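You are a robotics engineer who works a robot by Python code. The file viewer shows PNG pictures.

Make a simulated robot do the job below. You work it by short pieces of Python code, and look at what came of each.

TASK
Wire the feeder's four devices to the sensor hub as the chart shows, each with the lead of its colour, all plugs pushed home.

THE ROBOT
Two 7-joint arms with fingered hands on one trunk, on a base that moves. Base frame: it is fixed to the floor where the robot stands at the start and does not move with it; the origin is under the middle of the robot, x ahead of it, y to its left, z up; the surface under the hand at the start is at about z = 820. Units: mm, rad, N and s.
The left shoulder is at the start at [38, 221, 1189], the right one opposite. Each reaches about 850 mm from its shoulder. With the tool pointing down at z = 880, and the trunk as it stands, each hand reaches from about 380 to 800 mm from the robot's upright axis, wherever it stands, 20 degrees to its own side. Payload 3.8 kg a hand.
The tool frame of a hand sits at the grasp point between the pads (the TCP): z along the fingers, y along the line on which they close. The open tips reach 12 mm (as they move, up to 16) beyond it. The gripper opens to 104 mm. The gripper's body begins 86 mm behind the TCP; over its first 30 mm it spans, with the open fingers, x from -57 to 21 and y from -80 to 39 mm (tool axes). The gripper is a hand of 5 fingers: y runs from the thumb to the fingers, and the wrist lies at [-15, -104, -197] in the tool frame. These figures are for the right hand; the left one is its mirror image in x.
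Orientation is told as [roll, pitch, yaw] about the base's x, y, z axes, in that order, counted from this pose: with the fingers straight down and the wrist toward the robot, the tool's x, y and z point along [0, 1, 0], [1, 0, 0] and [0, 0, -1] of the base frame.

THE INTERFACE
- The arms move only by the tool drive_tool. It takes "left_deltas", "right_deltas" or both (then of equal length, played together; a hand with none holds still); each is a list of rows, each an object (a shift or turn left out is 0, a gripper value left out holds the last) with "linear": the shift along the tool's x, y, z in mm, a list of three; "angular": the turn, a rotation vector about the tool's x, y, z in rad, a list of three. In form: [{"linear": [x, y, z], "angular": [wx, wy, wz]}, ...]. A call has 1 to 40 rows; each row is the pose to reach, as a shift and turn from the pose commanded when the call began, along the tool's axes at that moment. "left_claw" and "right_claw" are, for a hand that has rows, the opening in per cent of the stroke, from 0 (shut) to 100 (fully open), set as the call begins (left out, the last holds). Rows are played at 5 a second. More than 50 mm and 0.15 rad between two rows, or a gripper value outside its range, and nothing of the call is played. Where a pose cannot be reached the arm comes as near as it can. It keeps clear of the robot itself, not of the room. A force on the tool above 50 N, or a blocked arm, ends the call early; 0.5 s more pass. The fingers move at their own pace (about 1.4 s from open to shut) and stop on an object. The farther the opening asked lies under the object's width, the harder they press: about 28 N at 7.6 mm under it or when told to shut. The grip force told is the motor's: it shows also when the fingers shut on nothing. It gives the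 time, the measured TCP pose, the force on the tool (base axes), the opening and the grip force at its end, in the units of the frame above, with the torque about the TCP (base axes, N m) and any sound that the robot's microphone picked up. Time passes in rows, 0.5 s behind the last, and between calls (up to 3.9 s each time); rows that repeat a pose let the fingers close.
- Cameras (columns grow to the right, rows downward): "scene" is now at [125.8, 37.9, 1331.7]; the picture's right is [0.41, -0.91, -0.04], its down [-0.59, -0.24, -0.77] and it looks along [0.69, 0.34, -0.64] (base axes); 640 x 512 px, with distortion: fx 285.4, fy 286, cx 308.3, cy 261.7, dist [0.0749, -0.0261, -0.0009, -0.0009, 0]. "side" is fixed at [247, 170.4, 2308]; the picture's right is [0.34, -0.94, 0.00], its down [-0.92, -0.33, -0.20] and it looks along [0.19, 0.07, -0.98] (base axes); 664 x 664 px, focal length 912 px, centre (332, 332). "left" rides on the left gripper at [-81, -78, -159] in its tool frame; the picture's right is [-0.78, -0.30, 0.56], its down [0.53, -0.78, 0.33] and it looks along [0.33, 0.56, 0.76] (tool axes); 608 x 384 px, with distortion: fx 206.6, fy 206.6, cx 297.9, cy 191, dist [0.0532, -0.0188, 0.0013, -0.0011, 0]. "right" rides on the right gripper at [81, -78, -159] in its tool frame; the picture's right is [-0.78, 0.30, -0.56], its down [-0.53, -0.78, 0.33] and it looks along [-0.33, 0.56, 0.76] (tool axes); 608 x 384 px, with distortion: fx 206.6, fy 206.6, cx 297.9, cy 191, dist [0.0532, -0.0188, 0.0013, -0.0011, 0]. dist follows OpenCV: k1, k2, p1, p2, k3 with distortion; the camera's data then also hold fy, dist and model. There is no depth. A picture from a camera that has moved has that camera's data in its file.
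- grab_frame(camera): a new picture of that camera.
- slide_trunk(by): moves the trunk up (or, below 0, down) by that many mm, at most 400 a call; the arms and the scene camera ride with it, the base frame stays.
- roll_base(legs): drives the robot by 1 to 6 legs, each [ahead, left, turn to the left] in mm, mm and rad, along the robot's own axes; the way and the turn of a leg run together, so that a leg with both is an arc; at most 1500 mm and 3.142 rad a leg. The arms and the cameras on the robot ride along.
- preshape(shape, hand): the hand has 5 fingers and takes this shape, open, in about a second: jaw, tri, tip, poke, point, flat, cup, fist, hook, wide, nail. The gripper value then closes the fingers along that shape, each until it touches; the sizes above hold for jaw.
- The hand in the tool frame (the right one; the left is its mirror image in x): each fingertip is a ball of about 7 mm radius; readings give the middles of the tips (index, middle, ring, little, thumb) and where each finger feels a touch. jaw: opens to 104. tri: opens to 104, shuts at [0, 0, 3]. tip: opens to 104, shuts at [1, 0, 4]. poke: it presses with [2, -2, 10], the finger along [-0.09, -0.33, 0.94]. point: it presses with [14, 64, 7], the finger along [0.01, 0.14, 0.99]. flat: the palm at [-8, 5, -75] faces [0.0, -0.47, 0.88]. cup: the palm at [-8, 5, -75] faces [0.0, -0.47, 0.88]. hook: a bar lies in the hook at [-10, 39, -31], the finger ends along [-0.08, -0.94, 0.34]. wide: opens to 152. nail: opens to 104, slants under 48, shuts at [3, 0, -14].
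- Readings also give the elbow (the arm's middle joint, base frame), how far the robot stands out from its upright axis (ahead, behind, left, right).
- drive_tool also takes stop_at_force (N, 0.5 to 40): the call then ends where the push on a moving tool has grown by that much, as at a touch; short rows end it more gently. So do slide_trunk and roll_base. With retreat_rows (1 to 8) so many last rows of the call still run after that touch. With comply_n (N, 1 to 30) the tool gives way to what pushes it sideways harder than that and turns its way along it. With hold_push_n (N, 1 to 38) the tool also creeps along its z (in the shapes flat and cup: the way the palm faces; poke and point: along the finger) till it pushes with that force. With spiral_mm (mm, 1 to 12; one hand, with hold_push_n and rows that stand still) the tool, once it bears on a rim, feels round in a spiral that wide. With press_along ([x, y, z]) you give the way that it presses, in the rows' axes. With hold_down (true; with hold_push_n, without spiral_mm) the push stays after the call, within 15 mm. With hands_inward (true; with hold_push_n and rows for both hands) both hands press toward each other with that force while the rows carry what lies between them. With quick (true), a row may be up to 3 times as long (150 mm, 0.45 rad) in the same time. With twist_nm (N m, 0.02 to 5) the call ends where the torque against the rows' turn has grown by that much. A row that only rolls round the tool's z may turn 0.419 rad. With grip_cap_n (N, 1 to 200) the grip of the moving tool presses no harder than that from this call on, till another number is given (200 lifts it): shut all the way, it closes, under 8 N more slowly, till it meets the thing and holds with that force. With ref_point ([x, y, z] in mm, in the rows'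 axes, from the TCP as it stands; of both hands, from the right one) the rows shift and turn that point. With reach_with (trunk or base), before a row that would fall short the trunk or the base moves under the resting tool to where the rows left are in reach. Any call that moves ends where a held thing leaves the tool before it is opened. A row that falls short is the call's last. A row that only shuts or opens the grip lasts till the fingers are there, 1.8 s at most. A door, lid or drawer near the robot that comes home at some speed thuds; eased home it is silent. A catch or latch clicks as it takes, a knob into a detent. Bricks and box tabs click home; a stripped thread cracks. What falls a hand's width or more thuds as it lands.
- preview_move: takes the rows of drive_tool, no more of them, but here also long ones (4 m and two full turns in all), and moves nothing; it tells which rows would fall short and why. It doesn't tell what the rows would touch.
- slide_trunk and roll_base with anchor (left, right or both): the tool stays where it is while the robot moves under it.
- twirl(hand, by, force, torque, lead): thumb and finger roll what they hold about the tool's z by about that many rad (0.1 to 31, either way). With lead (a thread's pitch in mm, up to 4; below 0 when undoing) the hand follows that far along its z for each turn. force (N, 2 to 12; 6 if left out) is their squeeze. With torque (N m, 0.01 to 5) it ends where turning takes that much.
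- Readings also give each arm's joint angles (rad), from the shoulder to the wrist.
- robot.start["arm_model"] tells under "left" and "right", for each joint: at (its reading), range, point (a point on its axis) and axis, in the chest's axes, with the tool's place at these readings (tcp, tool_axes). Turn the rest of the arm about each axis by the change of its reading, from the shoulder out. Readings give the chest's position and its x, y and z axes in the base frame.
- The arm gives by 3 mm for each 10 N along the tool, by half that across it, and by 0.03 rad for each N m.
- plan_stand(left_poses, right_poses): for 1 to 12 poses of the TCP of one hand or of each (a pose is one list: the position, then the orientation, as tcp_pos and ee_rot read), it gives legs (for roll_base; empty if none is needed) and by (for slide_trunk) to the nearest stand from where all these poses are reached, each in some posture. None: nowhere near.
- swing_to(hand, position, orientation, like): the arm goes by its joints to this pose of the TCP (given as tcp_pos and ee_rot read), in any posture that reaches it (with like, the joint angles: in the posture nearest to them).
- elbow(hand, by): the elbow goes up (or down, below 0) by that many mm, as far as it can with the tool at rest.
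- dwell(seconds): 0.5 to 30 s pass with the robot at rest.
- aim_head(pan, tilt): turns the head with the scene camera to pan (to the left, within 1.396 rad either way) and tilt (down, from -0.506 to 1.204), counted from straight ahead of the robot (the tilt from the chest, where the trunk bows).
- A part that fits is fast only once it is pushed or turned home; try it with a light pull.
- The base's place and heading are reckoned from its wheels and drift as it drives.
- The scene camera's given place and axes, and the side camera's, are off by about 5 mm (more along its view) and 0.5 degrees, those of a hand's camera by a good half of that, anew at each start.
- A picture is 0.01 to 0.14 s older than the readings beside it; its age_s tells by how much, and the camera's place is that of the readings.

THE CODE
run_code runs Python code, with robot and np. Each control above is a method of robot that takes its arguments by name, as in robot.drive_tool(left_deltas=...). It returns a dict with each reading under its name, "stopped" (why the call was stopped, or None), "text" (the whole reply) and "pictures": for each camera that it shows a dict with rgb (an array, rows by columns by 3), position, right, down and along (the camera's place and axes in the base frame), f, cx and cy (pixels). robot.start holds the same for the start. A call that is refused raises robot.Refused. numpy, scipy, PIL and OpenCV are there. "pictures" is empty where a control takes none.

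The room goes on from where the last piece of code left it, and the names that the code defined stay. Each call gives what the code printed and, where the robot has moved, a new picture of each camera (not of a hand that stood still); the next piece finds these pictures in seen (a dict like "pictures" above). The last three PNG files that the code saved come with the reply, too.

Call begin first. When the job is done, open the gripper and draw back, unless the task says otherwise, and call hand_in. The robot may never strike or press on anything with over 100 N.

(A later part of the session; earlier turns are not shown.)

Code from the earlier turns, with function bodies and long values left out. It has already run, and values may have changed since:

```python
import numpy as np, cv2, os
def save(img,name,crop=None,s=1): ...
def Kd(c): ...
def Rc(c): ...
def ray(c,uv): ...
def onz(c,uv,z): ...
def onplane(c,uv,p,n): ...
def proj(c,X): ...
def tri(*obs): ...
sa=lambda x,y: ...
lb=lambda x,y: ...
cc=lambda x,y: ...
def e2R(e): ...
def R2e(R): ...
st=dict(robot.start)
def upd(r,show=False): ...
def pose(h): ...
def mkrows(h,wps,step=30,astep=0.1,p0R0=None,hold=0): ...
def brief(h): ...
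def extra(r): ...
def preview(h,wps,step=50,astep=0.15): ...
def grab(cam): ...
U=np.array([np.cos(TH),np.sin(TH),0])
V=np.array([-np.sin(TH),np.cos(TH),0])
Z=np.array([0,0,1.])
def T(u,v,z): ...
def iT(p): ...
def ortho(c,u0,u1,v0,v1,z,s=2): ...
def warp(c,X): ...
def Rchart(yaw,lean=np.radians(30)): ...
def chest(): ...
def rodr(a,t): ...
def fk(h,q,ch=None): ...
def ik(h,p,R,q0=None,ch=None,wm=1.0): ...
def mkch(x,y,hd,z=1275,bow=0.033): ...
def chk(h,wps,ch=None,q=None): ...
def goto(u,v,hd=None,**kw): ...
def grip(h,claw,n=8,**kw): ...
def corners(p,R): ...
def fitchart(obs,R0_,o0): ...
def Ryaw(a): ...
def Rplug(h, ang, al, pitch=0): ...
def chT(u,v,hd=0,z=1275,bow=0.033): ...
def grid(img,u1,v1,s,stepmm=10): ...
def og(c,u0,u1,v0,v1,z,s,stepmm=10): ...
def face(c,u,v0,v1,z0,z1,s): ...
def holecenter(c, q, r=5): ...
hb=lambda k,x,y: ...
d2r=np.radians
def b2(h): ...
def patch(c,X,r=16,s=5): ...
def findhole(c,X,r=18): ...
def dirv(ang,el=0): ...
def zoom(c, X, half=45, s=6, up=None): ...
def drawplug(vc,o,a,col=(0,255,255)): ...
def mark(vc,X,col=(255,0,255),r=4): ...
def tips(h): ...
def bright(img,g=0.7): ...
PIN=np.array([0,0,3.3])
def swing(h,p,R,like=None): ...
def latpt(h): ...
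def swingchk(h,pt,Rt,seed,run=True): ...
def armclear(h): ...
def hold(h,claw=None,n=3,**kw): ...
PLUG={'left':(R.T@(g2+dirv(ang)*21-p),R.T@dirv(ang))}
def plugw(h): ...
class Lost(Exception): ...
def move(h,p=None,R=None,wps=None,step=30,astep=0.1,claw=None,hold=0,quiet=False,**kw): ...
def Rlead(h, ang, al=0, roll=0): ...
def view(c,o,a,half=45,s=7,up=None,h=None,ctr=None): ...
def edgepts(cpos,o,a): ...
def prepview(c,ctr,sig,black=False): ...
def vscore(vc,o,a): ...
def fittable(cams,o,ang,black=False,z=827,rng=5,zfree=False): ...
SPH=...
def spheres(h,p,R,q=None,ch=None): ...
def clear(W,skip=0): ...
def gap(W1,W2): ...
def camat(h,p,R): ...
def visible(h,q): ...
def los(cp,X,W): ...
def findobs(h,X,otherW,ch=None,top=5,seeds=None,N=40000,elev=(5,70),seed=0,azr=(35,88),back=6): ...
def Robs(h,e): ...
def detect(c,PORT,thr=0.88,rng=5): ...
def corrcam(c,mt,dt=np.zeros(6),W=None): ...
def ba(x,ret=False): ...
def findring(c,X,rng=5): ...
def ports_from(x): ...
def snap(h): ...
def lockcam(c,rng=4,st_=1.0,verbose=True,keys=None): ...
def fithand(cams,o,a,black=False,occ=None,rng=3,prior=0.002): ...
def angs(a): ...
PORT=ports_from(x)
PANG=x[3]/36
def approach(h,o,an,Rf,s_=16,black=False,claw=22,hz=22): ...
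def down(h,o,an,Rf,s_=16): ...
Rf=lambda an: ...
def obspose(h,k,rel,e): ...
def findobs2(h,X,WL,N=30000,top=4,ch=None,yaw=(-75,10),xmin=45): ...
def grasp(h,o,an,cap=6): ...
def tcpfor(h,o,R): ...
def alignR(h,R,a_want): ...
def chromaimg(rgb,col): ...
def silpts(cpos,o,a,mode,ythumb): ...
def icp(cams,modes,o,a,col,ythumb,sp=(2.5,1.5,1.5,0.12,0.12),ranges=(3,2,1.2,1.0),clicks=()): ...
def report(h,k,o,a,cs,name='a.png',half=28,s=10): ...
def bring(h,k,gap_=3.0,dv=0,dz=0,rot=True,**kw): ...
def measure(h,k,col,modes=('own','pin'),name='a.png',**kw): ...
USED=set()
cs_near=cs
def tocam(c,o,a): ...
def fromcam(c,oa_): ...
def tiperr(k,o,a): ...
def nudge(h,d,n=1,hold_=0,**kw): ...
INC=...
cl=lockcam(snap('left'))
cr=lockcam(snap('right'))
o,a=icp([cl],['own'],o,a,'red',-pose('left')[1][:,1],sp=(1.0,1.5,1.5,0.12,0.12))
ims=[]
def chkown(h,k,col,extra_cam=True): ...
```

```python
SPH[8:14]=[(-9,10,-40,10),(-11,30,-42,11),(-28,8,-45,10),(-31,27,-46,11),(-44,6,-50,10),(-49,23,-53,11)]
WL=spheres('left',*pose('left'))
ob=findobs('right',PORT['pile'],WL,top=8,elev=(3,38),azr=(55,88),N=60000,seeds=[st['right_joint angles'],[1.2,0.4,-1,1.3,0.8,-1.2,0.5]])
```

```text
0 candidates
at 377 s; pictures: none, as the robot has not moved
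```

```python
X=PORT['pile']
for el in (0,10,20,30,40):
    print(el,[round(float(min(los(X+250*(np.cos(d2r(el))*(-np.cos(d2r(az))*U-np.sin(d2r(az))*V)+np.sin(d2r(el))*Z),X-U*k,WL) for k in (0,6))),1) for az in (40,50,60,70,80,88)])
ob=findobs('right',PORT['pile'],WL,top=8,elev=(3,38),azr=(55,88),N=60000,back=-4,seeds=[st['right_joint angles'],[1.2,0.4,-1,1.3,0.8,-1.2,0.5]])
```

```text
0 [-6.1, -5.9, -6.0, -2.9, 0.3, 2.6]
10 [-4.6, -5.0, -5.1, -2.5, 0.4, 2.7]
20 [-5.6, -5.9, -3.8, -0.6, 1.6, 3.5]
30 [-2.8, -2.4, 1.0, 1.9, 3.4, 4.8]
40 [-9.2, -6.5, 1.1, 4.4, 5.4, 6.4]
121 candidates
0 168 [ 75. -31. -30.] [630. 233. 934.] cam [ -71. -143.  112.] (21, 'hub') 80 [129. 139.] [ 1.45 -0.08 -2.13  0.48 -2.45 -0.35 -2.44] mg 0.32
1 172 [ 75. -38. -33.] [625. 219. 947.] cam [ -81. -155.  104.] (27, 'hub') 88 [109. 144.] [ 1.19  0.1  -1.32  0.72 -0.26  0.24  0.89] mg 0.50
2 196 [ 44. -47.   6.] [609. 214. 947.] cam [ -88. -163.  138.] (22, 'hub') 94 [115. 245.] [ 1.35  0.16 -1.8   0.76 -2.22 -0.36 -2.48] mg 0.52
3 200 [ 59. -39. -18.] [604. 195. 953.] cam [-103. -161.  136.] (27, 'hub') 101 [113. 177.] [ 1.26  0.29 -1.5   1.02  0.1   0.02  0.93] mg 0.69
4 203 [ 34. -49.  22.] [618. 211. 957.] cam [ -70. -182.  149.] (31, 'hub') 103 [106. 284.] [ 1.35  0.04 -1.95  0.49 -2.24 -0.58 -2.12] mg 0.44
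5 209 [ 67. -27. -37.] [599. 163. 968.] cam [-116. -172.  137.] (44, 'hub') 108 [122.  96.] [ 1.06  0.33 -1.12  1.25  0.57 -0.36 -0.16] mg 0.73
6 212 [ 56. -48.  -2.] [594. 215. 950.] cam [ -98. -178.  131.] (24, 'hub') 85 [140. 230.] [ 1.39  0.19 -1.88  0.8  -2.28 -0.45 -2.48] mg 0.53
7 213 [ 54. -52.   1.] [597. 213. 969.] cam [ -95. -184.  141.] (42, 'hub') 89 [121. 255.] [ 1.38  0.2  -1.86  0.79 -2.25 -0.51 -2.47] mg 0.53
at 377 s; pictures: none, as the robot has not moved
```

```python
def tipmid(h):
    return iT(tips(h)[[0,4]].mean(0)).round(1)
print(st['left_fingertips'][0],st['left_fingertips'][4],tipmid('left'))
for i in range(7):
    r,F=nudge('left',(1.3,-0.3 if i<2 else 0,0),1,2);print('     tips',tipmid('left'),st['left_moment'])
    if F[0]<-13 or r['stopped']:break
chkown('left','pile','red')
```

```text
[-1.0, 10.2, 2.8] [-0.6, -11.5, 2.4] [508.5 300.1 867. ]
  t378 p [507.  298.  868.9] F [-6.7 -1.5  0.2] open 10.6 g 20.0 [[-1.2, 5.9, 4.6], None, None, None, [-2.1, -7.0, 2.8]]
     tips [508.1 298.7 866.4] [0.0, 0.03, -0.02]
  t378 p [508.3 299.4 868.5] F [-8.4 -1.5  0.3] open 10.6 g 19.8 [[-0.5, 5.4, 4.3], None, None, None, [-2.1, -6.7, 3.2]]
     tips [509.4 300.1 866. ] [-0.02, 0.02, -0.04]
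  t379 p [508.6 299.4 868.6] F [-9.5 -0.8  0.5] open 10.6 g 19.8 [[-1.0, 6.0, 4.2], None, None, None, [-1.8, -7.3, 3.3]]
     tips [509.7 300.1 866.1] [-0.02, 0.03, -0.02]
  t380 p [508.3 299.8 868.4] F [-11.1  -0.6   0.8] open 10.6 g 20.1 [[-1.3, 6.1, 3.0], None, None, None, [-1.4, -6.8, 2.9]]
     tips [509.4 300.5 865.9] [0.02, 0.03, 0.03]
  ! heard: snap
  t381 p [511.9 298.8 869.3] F [-10.   -1.9   1. ] open 10.6 g 19.9 [[-0.5, 5.9, 4.1], None, None, None, [-1.4, -7.0, 2.6]]
     tips [513.  299.5 866.8] [0.01, 0.05, -0.03]
  t382 p [512.4 298.7 869.2] F [-10.1  -0.5   1.7] open 10.6 g 20.5 [[-0.7, 6.5, 4.5], None, None, None, [-1.1, -7.6, 2.8]]
     tips [513.5 299.4 866.7] [-0.01, 0.09, -0.03]
  t382 p [513.4 299.7 868.9] F [-12.5   0.5   2. ] open 10.6 g 20.3 [[-1.6, 6.3, 4.1], None, None, None, [-0.9, -6.9, 3.1]]
     tips [514.8 301.1 866.9] [-0.01, 0.01, -0.01]
rigid [12.09 -0.9  -0.26] [ 0.55 -0.86]
icp shift [-2.48  0.37 -0.22] [1.5 4.6] tip sd(v,z) [0.99 0.78] med res 0.07
fit [9.55 0.03 1.36] [2.03 3.75]
at 382 s; pictures: scene, left, side, a.png
```

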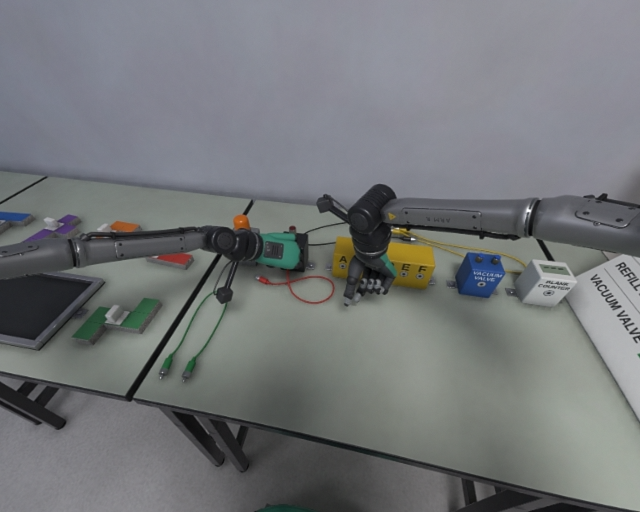

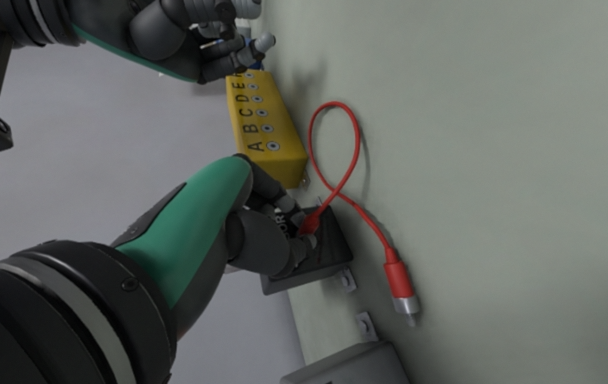

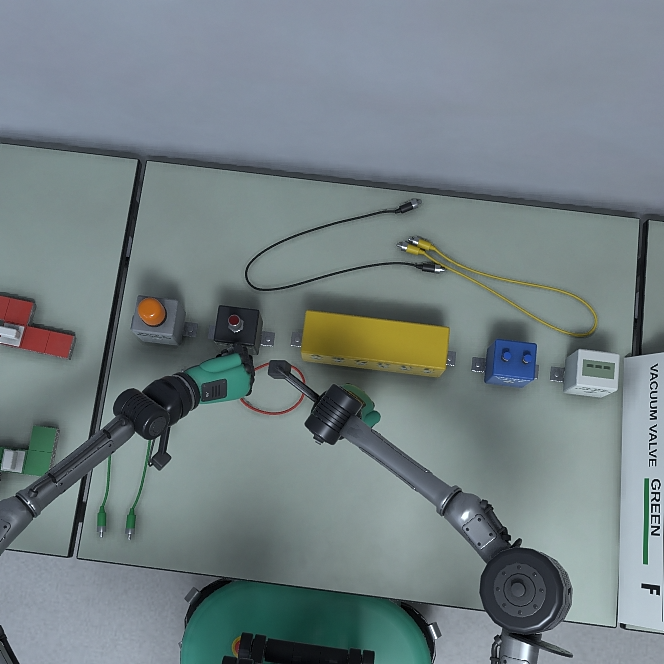

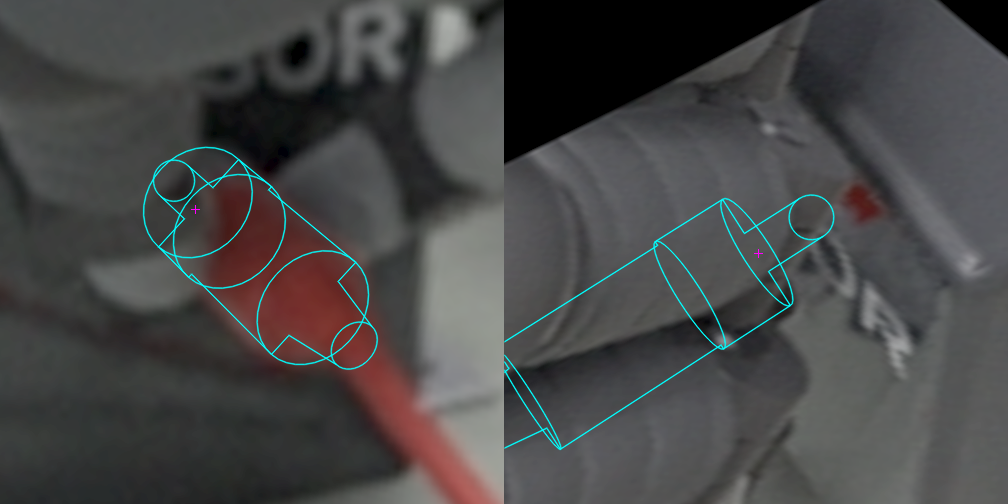

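```python
nudge('left',(-5,0,0),2,2)
hold('left',22,3)
p,R=pose('left');move('left',wps=[(p-U*12+Z*20,None),(p-U*50+Z*70+V*40,None)],step=8,hold=1)
USED.add('pile')
def seated(k,col,cams,half=30):
    n_=dirv(PANG);ims=[]
    for c in cams:
        vc=zoom(c,PORT[k]-n_*12,half,8);vc['rgb']=bright(vc['rgb'],0.62);ims.append(vc['rgb'].copy());drawplug(vc,PORT[k],n_);ims.append(vc['rgb'])
    return np.hstack(ims)
keys=lambda:[kk for kk in PORT if kk not in USED]
cr=lockcam(snap('right'),keys=keys());cl=lockcam(snap('left'),keys=keys())
save(seated('pile','red',[cr,cl]),'a.png',None,0.8)
o,a=icp([cr,cl],['all','all'],PORT['pile'],dirv(PANG),'red',V);print(tiperr('pile',o,a))
```

```text
t384 p [511.8 299.7 868.8] F [-5.8 -0.7  1.1] open 10.6 g 19.8 [[-0.8, 4.8, 4.5], None, None, None, [0.4, -7.5, 2.5]]
L t389 p [463.9 339.3 939.4] F [ 1.1 -0.5  0.7] open 22.7 g 0.0 elb [  69.  602. 1191.] q [ 1.46  1.2  -1.71  1.82  1.73 -0.37 -1.35]
right lock ABCD [0.2 0.7 0.1] [ 0.4 -0.  -0.6] res 0.09
left lock ABC [0.7 1.1 0.3] [ 0.1 -0.6  1.1] res 0.07
icp shift [-0.46  0.21 -0.  ] [-2.7  3.8] tip sd(v,z) [0.16 0.23] med res 0.10
(array([ 9.46, -0.85,  1.5 ]), array([-2.73,  3.82]))
at 389 s; pictures: scene, left, side, a.png
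```

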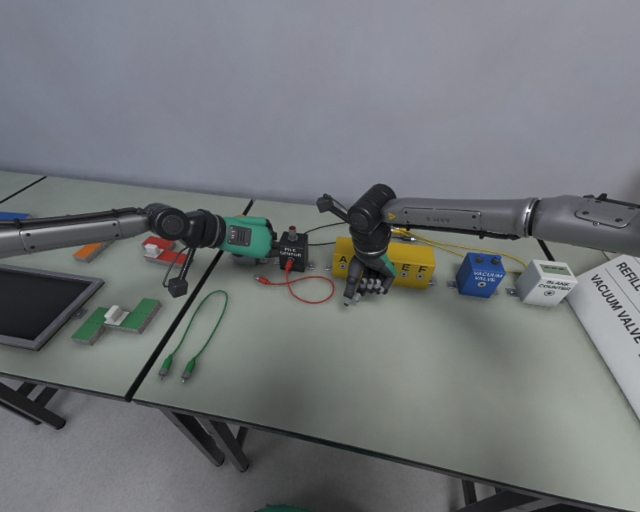

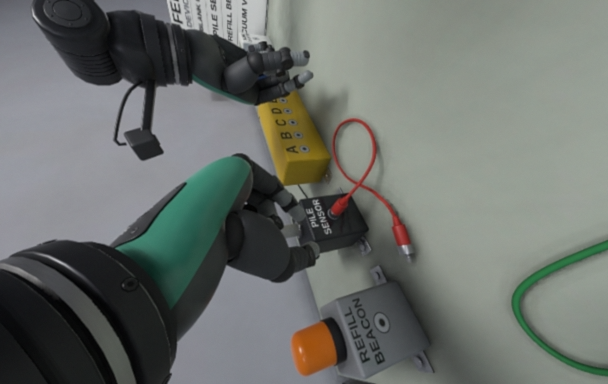

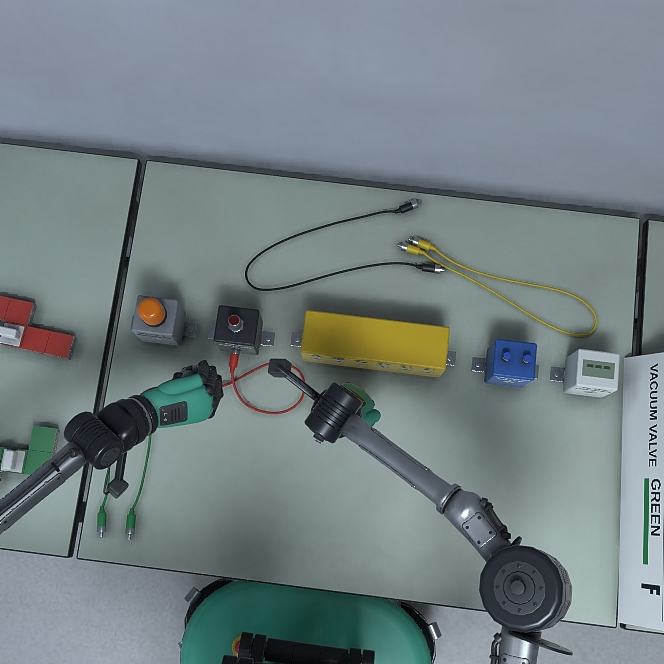

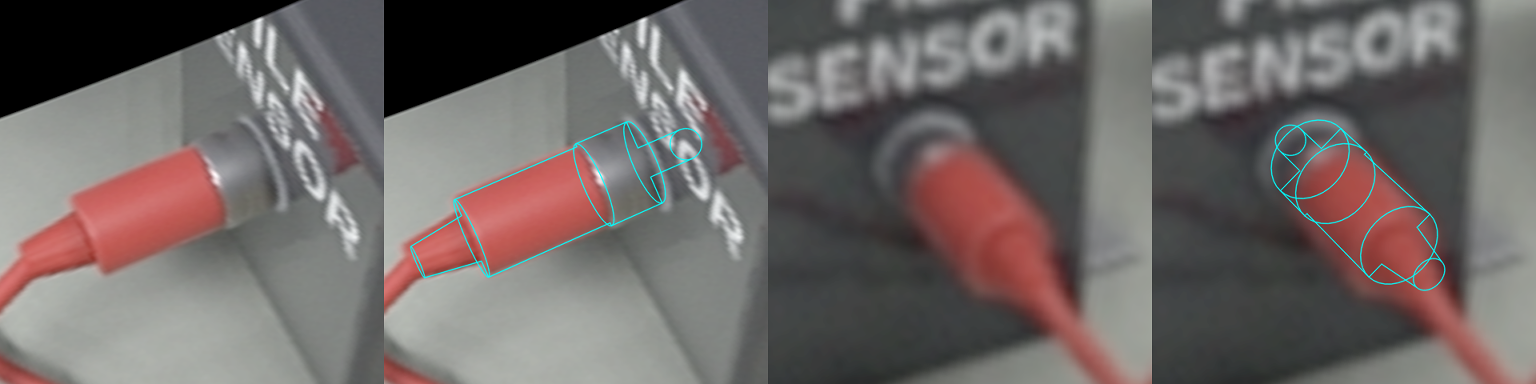

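```python
move('left',T(450,470,1000),None,quiet=True)
cl=lockcam(snap('left'),keys=keys())
save(og(cl,370,540,140,420,823,4,20),'a.png')
ob,ab=fittable([cl],T(452,385,827),d2r(75),rng=10)
```

```text
left lock b [-0.4 -0.9 -0. ] [-0.6  0.1 -0.8] res 0.02
fit [458.9 375.  827. ] ang 92.0 score 0.36 shift [ 11.34 -10.48   5.93]
at 391 s; pictures: scene, left, side, a.png
```

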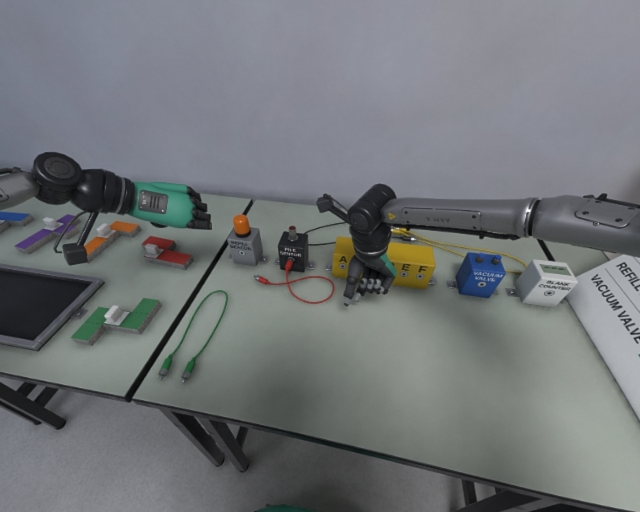

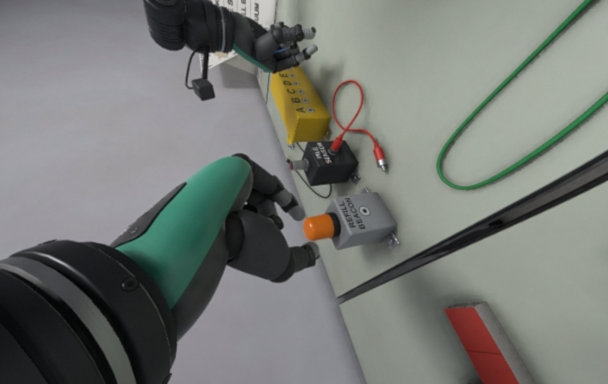

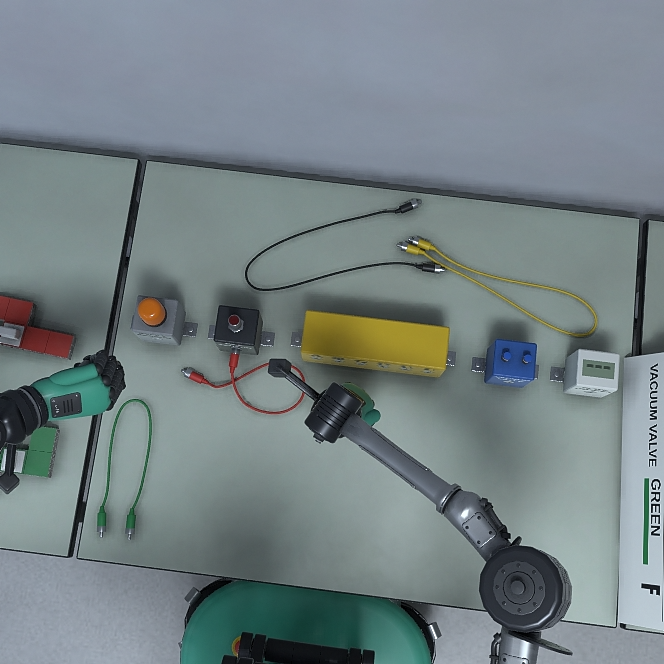

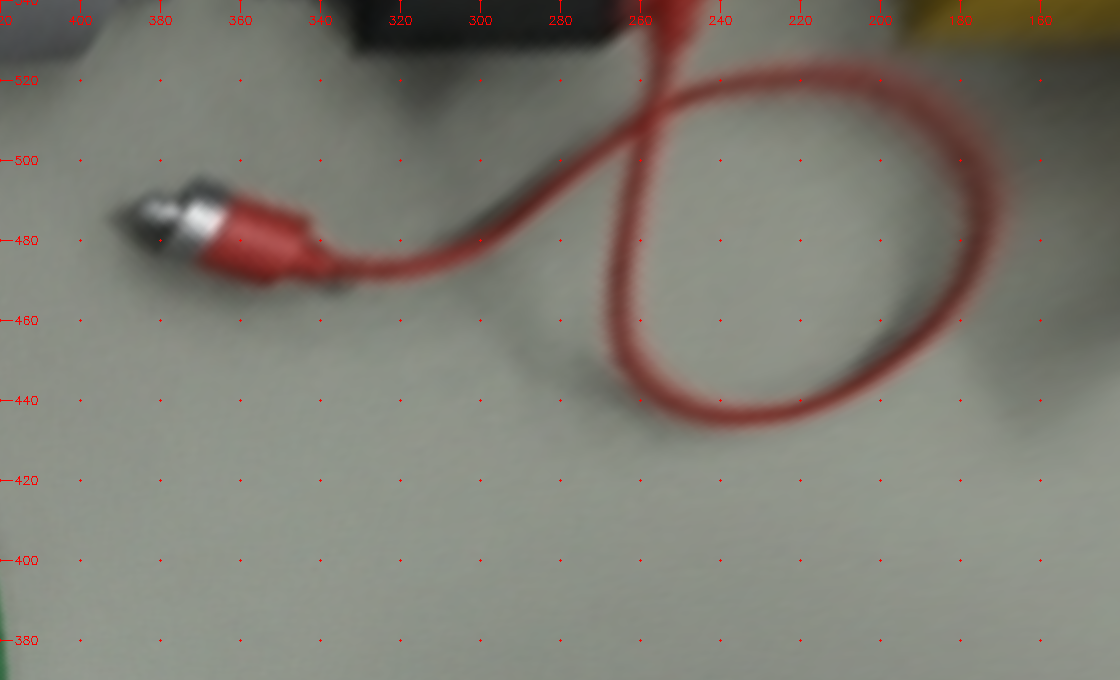

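```python
upd(robot.preshape(shape='poke',hand='right'))
Rk=Robs('right',(-10,-15,0));PK_=np.array([2,-2,10.])
def sweep(h,pts,R,zt=820,step=8,fmax=3,lift=50,touch=True):
    off=R@(PK_*[1 if h=='right' else -1,1,1])
    move(h,T(*pts[0],zt+lift)-off,R,step=20,astep=0.08,quiet=True)
    move(h,T(*pts[0],zt+8)-off,R,step=10,stop_at_force=3,quiet=True)
    r=move(h,T(*pts[0],zt-4)-off,R,step=1.5,stop_at_force=2,quiet=True)
    p,_=pose(h);z=p[2]+0.8;print('touch z',(p+off)[2])
    w=[(np.r_[(T(*q,0)-off)[:2],z],R) for q in pts]
    r=move(h,wps=w,step=step,stop_at_force=fmax)
    p,_=pose(h);move(h,p+Z*lift,None,step=15,quiet=True)
sweep('right',[(478,222),(470,170),(432,62)],Rk)
```

```text
STOPPED: stopped in row 8 (right hand): the force on the tool changed by as much as was asked; the commanded pose now lies on the row's line, as far along as the tool got
touch z 820.1231036469043
STOPPED: stopped in row 16 (right hand): the force on the tool changed by as much as was asked; the commanded pose now lies on the row's line, as far along as the tool got
R t406 p [451.9 121.6 830.4] F [-0.9 -0.1  2.6] open 0.0 g 0.1 elb [ 223. -147. 1152.] q [ 1.44  0.26 -2.01  1.56 -2.74  1.28 -1.18]
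at 407 s; pictures: scene, right, side
```

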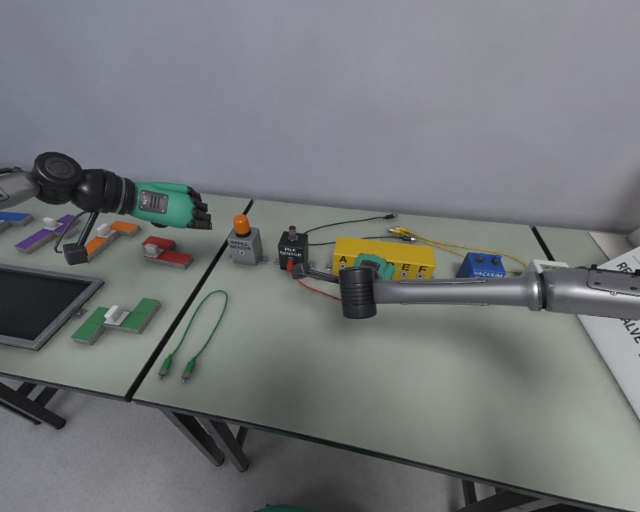

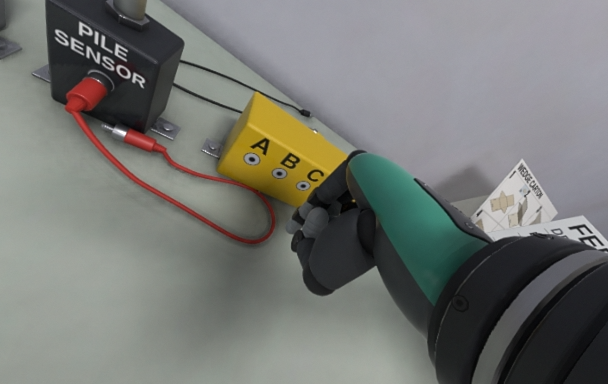

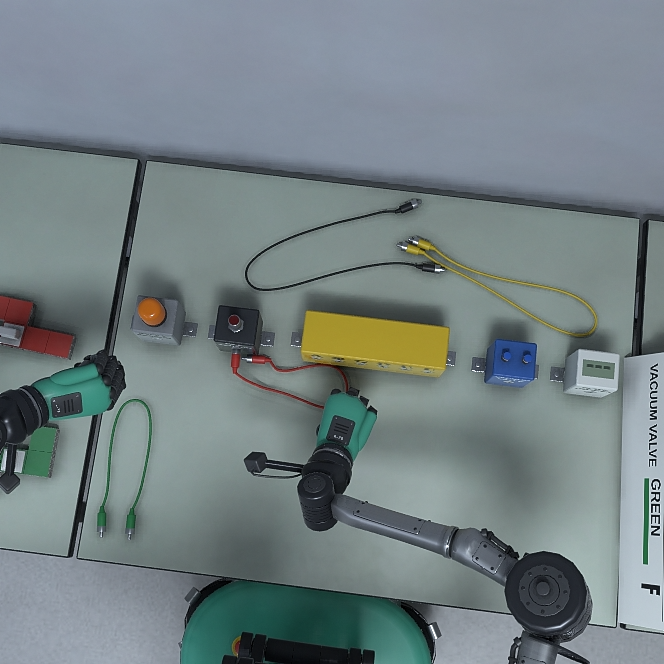

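```python
def sweep(h,pts,R,zt=820,step=8,fmax=6,lift=50,dz=1.3):
    off=R@(PK_*[1 if h=='right' else -1,1,1])
    move(h,T(*pts[0],zt+lift)-off,R,step=20,astep=0.08,quiet=True)
    move(h,T(*pts[0],zt+8)-off,R,step=10,stop_at_force=3,quiet=True)
    w=[(T(*q,zt+dz)-off,R) for q in pts]
    move(h,*w[0],step=2,stop_at_force=3,quiet=True)
    r=move(h,wps=w[1:],step=step,stop_at_force=fmax)
    p,_=pose(h);move(h,p+Z*lift,None,step=15,quiet=True)
sweep('right',[(478,150),(440,125),(335,95)],Robs('right',(-10,-5,0)))
move('right',T(380,40,930),Robs('right',(-20,10,0)),quiet=True)
cr=lockcam(snap('right'),keys=keys())
save(og(cr,290,540,40,340,823,3.2,20),'a.png')
```

```text
STOPPED: stopped in row 12 (right hand): the force on the tool changed by as much as was asked; the commanded pose now lies on the row's line, as far along as the tool got
R t416 p [410.8 117.4 832.7] F [1.1 3.  2.2] open 0.0 g 0.1 elb [ 219. -166. 1158.] q [ 1.47  0.33 -1.97  1.69 -2.58  1.29 -1.24]
right lock ABCDEF [-0.8 -0.2  1.3] [-1.1 -0.1  0.2] res 0.05
at 419 s; pictures: scene, right, side, a.png
```

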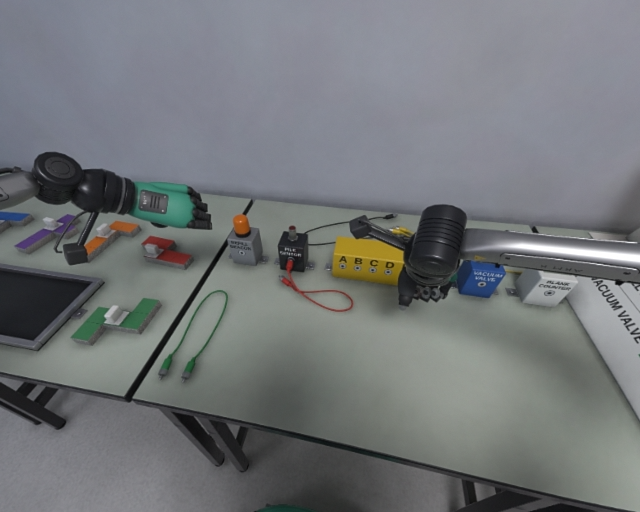

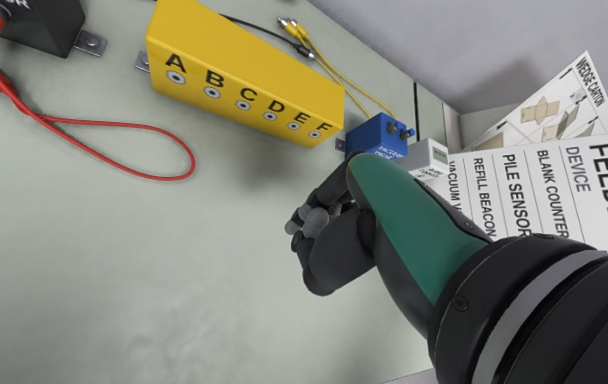

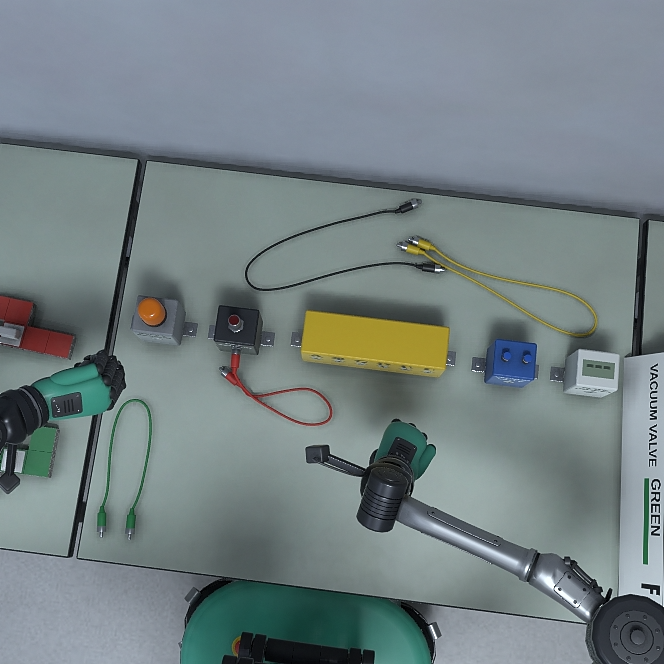

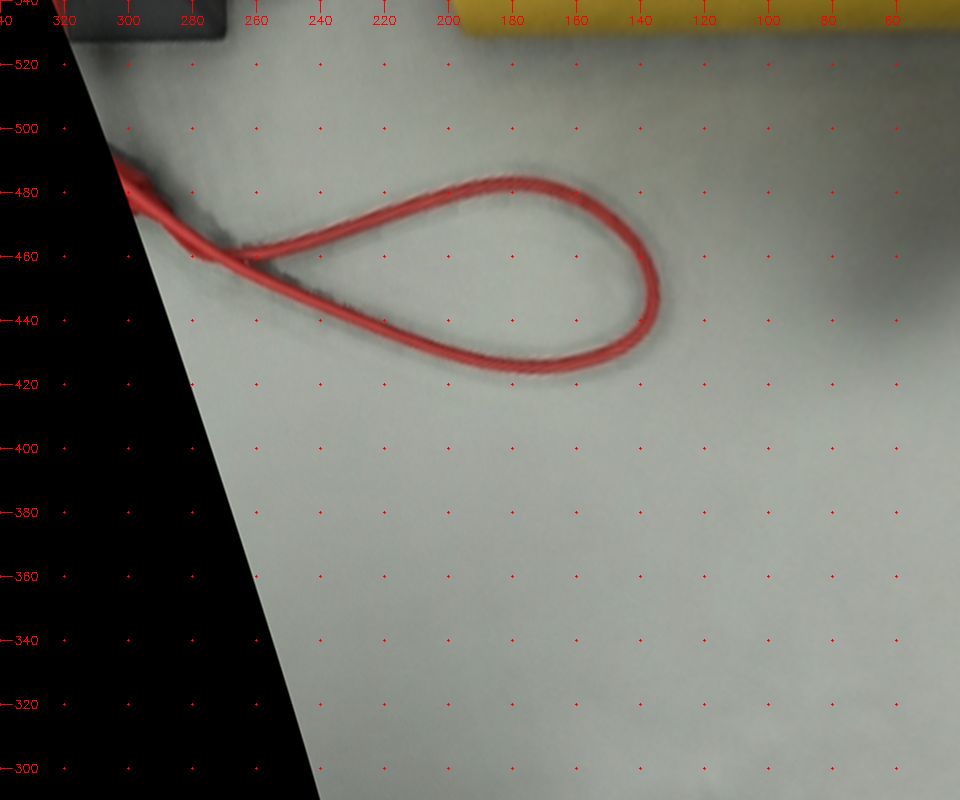

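```python
move('right',T(400,170,900),Robs('right',(-25,10,0)),hold=1,quiet=True)
cr=lockcam(snap('right'),keys=keys())
o,a=icp([cr],['all'],PORT['pile']-U*0.5,dirv(PANG),'red',V,sp=(2,0.7,0.7,0.1,0.1));print(tiperr('pile',o,a))
save(np.hstack([og(cr,400,540,220,360,827,5,20),zoom(cr,PORT['pile']-U*30-Z*15,50,7)['rgb']]),'a.png')
```

```text
right lock ABCDF [-1.3  1.   0.1] [-0.7  0.3  0.2] res 0.08
icp shift [-1.11 -1.35  0.19] [3.  3.6] tip sd(v,z) [0.3  0.74] med res 0.16
(array([ 8.32, -0.17,  1.6 ]), array([3. , 3.6]))
at 425 s; pictures: scene, right, side, a.png
```

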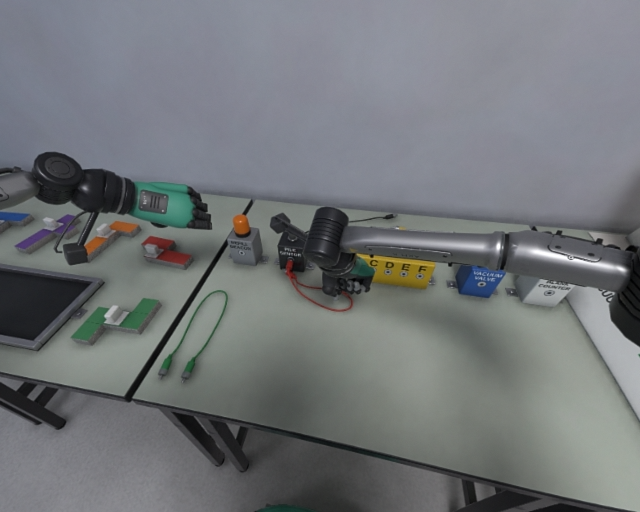

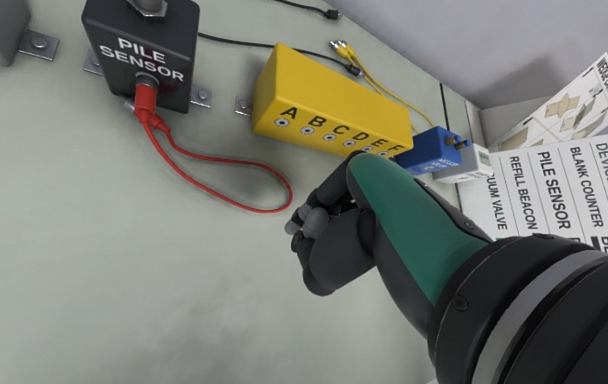

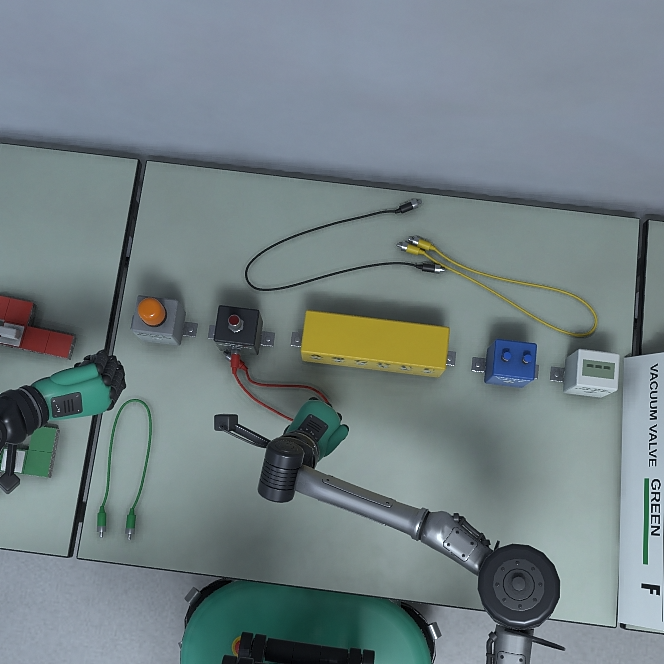

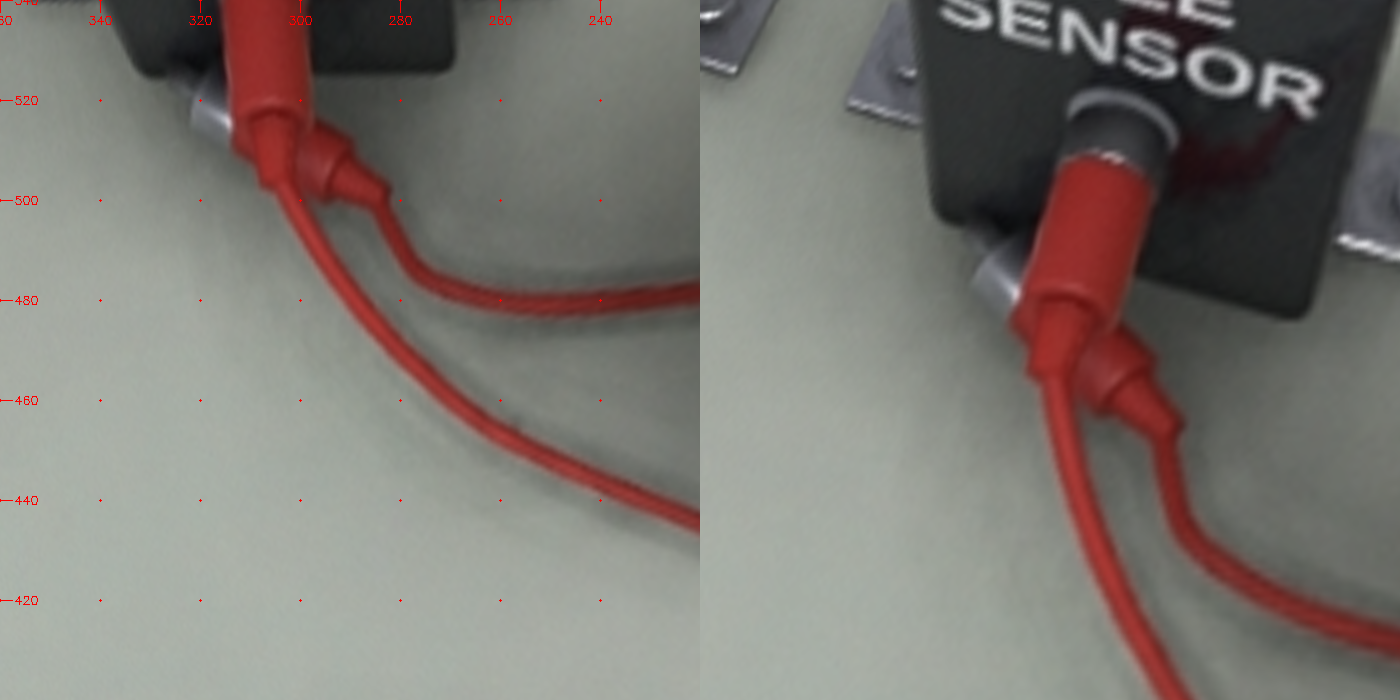

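```python
def rake(h,pts,R,zt=820,step=8,lift=50,push=1.2,leave=True):
    off=R@(PK_*[1 if h=='right' else -1,1,1])
    move(h,T(*pts[0],zt+lift)-off,R,step=20,astep=0.08,quiet=True)
    move(h,T(*pts[0],zt+6)-off,R,step=10,stop_at_force=3,quiet=True)
    move(h,T(*pts[0],zt-3)-off,R,step=1.5,stop_at_force=1.5,quiet=True)
    z=pose(h)[0][2]
    for q in pts[1:]:
        z=pose(h)[0][2];r=move(h,np.r_[(T(*q,0)-off)[:2],z],R,step=step,hold_push_n=push)
        if np.linalg.norm(st[h+'_wrist_force'][:2])>4 or r['stopped']:break
    if leave:
        p,_=pose(h);move(h,p+Z*lift,None,step=15,quiet=True)
Rk=Robs('right',(-15,-12,0))
rake('right',[(452,175),(400,150),(345,135),(295,125)],Rk)
upd(robot.dwell(seconds=4));
```

```text
STOPPED: stopped in row 6 (right hand): the force on the tool changed by as much as was asked; the commanded pose now lies on the row's line, as far along as the tool got
R t432 p [397.8 148.8 830.4] F [1.2 1.3 0.3] open 0.0 g 0.0 elb [ 229. -113. 1163.] q [ 1.49  0.14 -2.07  1.62 -2.6   1.43 -1.03]
R t434 p [345.  134.5 832.7] F [ 0.9  0.5 -0.7] open 0.0 g 0.1 elb [ 225. -130. 1163.] q [ 1.5   0.19 -2.1   1.83 -2.62  1.55 -0.92]
R t436 p [294.5 121.7 828.9] F [-0.2  1.   0.6] open 0.0 g 0.1 elb [ 229. -134. 1160.] q [ 1.48  0.21 -2.14  1.98 -2.66  1.66 -0.83]
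at 441 s; pictures: scene, right, side
```

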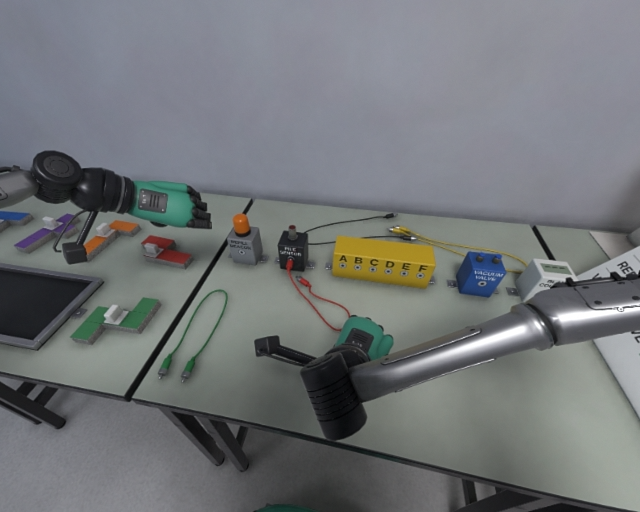

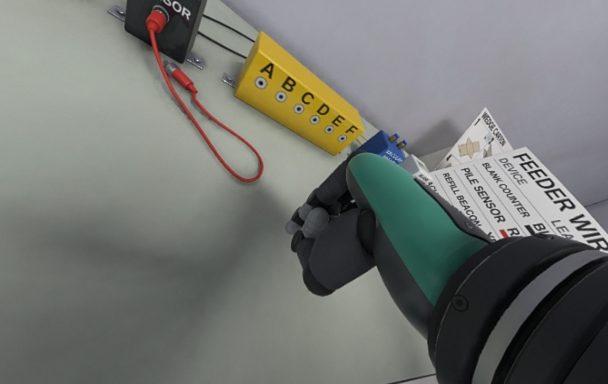

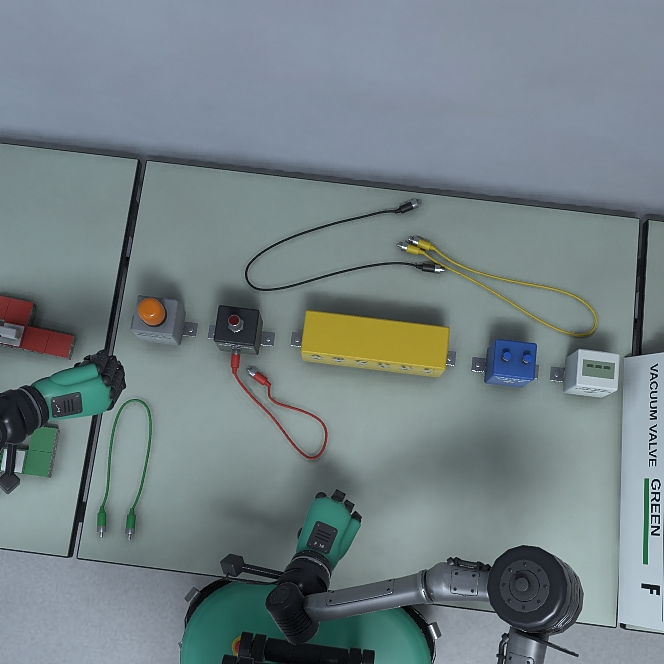

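```python
cr=lockcam(snap('right'),keys=keys());cs_=grab('side')
def click(c,q,z=827): return onz(c,q,z)
o0=click(cr,(170,68));r0=click(cr,(194,90));an0=np.arctan2(*iT(o0-r0)[[1,0]]);print(iT(o0),np.degrees(an0))
ob,ab=fittable([cr],o0,an0,rng=5)
upd(robot.preshape(shape='tip',hand='right'));hold('right',22)
OBS=((-42,-95,192),(-33,29,-3))
move('right',T(380,40,930),Robs('right',(-25,15,0)),quiet=True)
move('right',*obspose('right','A',*OBS),step=20,astep=0.08)
print(clear(spheres('right',*pose('right'))))
g=ob-dirv(ab)*17;Rk=Rf(ab);print(clear(spheres('left',g-Rk@PIN,Rk),4),gap(spheres('left',g-Rk@PIN,Rk),spheres('right',*pose('right'))))
move('left',g-Rk@PIN+Z*70-U*25,Rk,step=25,astep=0.08)
ob2,ab2,c=approach('left',ob,ab,Rf,17)
ob,ab=fittable([lockcam(c,keys=keys()),cr],ob,ab,rng=2)
c2=down('left',ob,ab,Rf,17)
save(np.hstack([view(k,ob,dirv(ab),45,5)['rgb'] for k in (cr,c,c2)]),'a.png')
```

```text
right lock ABCDE [-1.1  0.5  0. ] [-0.2  0.3 -0.2] res 0.06
[498.19 275.86 827.  ] 63.89824662647934
fit [500.3 276.3 827. ] ang 59.9 score 0.97 shift [ 1.18  0.97 -1.39]
R t447 p [431.9   6.1 884.3] F [-0.6  1.2  0. ] open 21.9 g 0.1 elb [ 205. -225. 1198.] q [ 1.59  0.54 -1.83  1.4  -1.71  1.31 -1.68]
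(42, 'hub')
(-2, 'table') 124
L t451 p [465.3 261.1 899.8] F [-0.1 -0.8 -0.3] open 22.6 g 0.0 elb [ 168.  492. 1108.] q [ 1.18  0.63 -1.54  1.8   0.17 -1.37  0.59]
fit [498.3 275.4 827. ] ang 61.9 score 0.77 shift [-1.57 -1.21  0.69]
left lock ABb [ 0.9  1.  -0. ] [-1.  -0.3 -1.1] res 0.11
fit [500.1 276.3 827. ] ang 60.6 score 0.87 shift [-0.06 -0.12  0.26]
STOPPED: stopped in row 9 (left hand): the force on the tool changed by as much as was asked; the commanded pose now lies on the row's line, as far along as the tool got
L t456 p [489.9 259.9 830. ] F [0.2 0.4 0.8] open 24.6 g 0.1 elb [ 169.  460. 1083.] q [ 1.11  0.52 -1.59  1.54  0.07 -1.23  0.66]
 touch [[-3.6, 20.2, 12.4], None, None, None, [-2.6, -22.6, 11.3]] tips [array([507.9, 252.9, 827.3]), array([474.5, 272. , 828.1])] want [491.7 261.5 827. ]
at 455 s; pictures: scene, right, left, side, a.png
```

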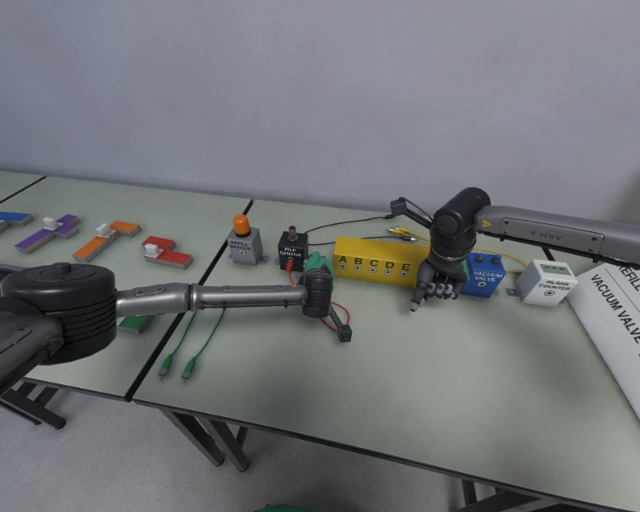

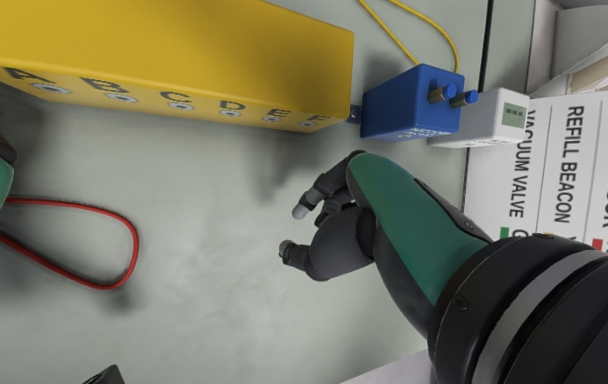

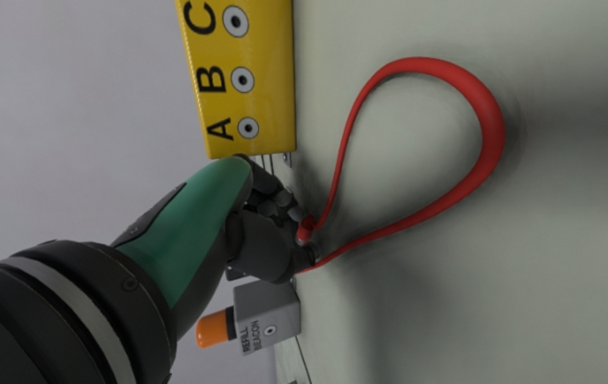

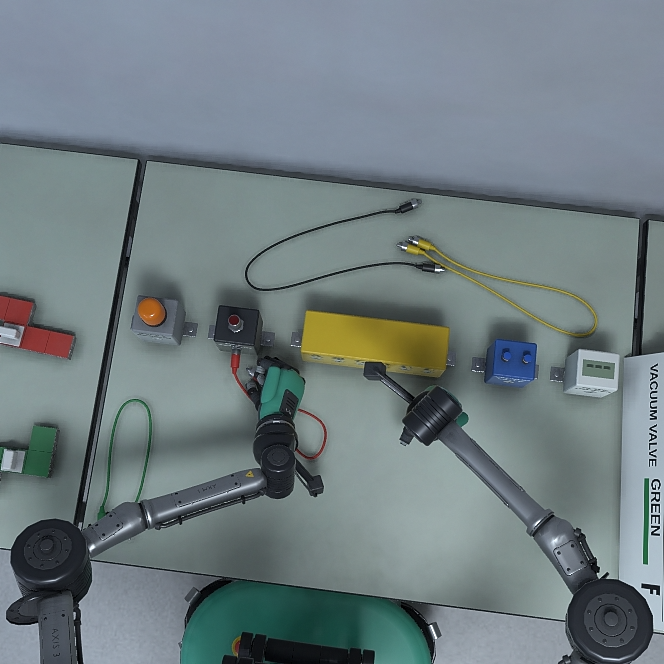

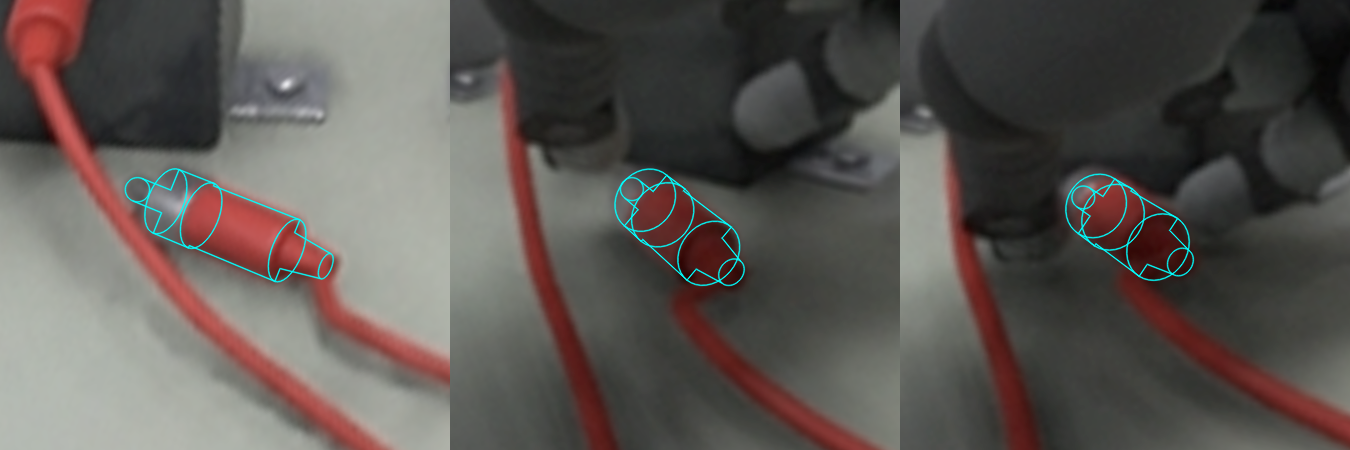

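```python
def hover(h,k,col,back=24,up=10,via=None,al=45,roll=0,modes=('own','pin')):
    global INC,csH
    R=rodr(dirv(PANG),d2r(roll))@Rplug(h,PANG,d2r(al));R=alignR(h,R,dirv(PANG))
    w=(via or [])+[(tcpfor(h,PORT[k]-U*(back+30)+Z*up,R),R),(tcpfor(h,PORT[k]-U*(back+10)+Z*up,R),R)]
    move(h,wps=w,step=15,astep=0.08,hold=1)
    return remeasure(h,k,col,modes)
def remeasure(h,k,col,modes=('own','pin'),init=None,snapnew=True,**kw):
    global INC,csH
    oh='right' if h=='left' else 'left'
    if snapnew: csH=[lockcam(snap(x_),keys=keys()) for x_ in (h,oh)]
    o,a=init or plugw(h);yth=-pose(h)[1][:,1]
    o,a=icp(csH,modes,o,a,col,yth,ranges=(4,3,2,1.2,1.0),**kw);o,a=icp(csH,modes,o,a,col,yth,ranges=(1.5,1.0),**kw)
    INC=tocam(csH[0],o,a);return report(h,k,o,a,csH,s=9)
grasp('left',ob,ab)
p,R=pose('left')
move('left',p+Z*20-dirv(ab)*15,None,step=8,quiet=True)
hover('left','A','red')
```

```text
grasp s=17.0 open 7.0 g 5.6 [[-1.8, 8.8, 6.9], None, None, None, [0.3, -8.4, 3.0]]
L t462 p [473.2 169.9 881.3] F [-0.6  0.  -0.1] open 8.4 g 3.2 elb [ 172.  516. 1174.] q [ 1.48  0.72 -1.92  1.71  0.5  -0.28 -0.04]
left lock EF [0.5 0.4 0.5] [-0.3 -0.6  0.9] res 0.04
right lock BCD [-0.7 -0.3  0.4] [-0.4  0.3  0.7] res 0.09
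icp shift [ 0.18  1.69 -0.76] [-0.5 -1.5] tip sd(v,z) [0.27 0.31] med res 0.10
icp shift [-0.5   0.28 -0.13] [ 0.4 -1.5] tip sd(v,z) [0.35 0.59] med res 0.08
TIP rel port (along,left,up) [-25.96   1.72   9.47] axis [-0.1 -3. ] inhand [ 9.5 -2.6 17.5] open 8.4 g 3.2
at 462 s; pictures: scene, left, side, a.png
```

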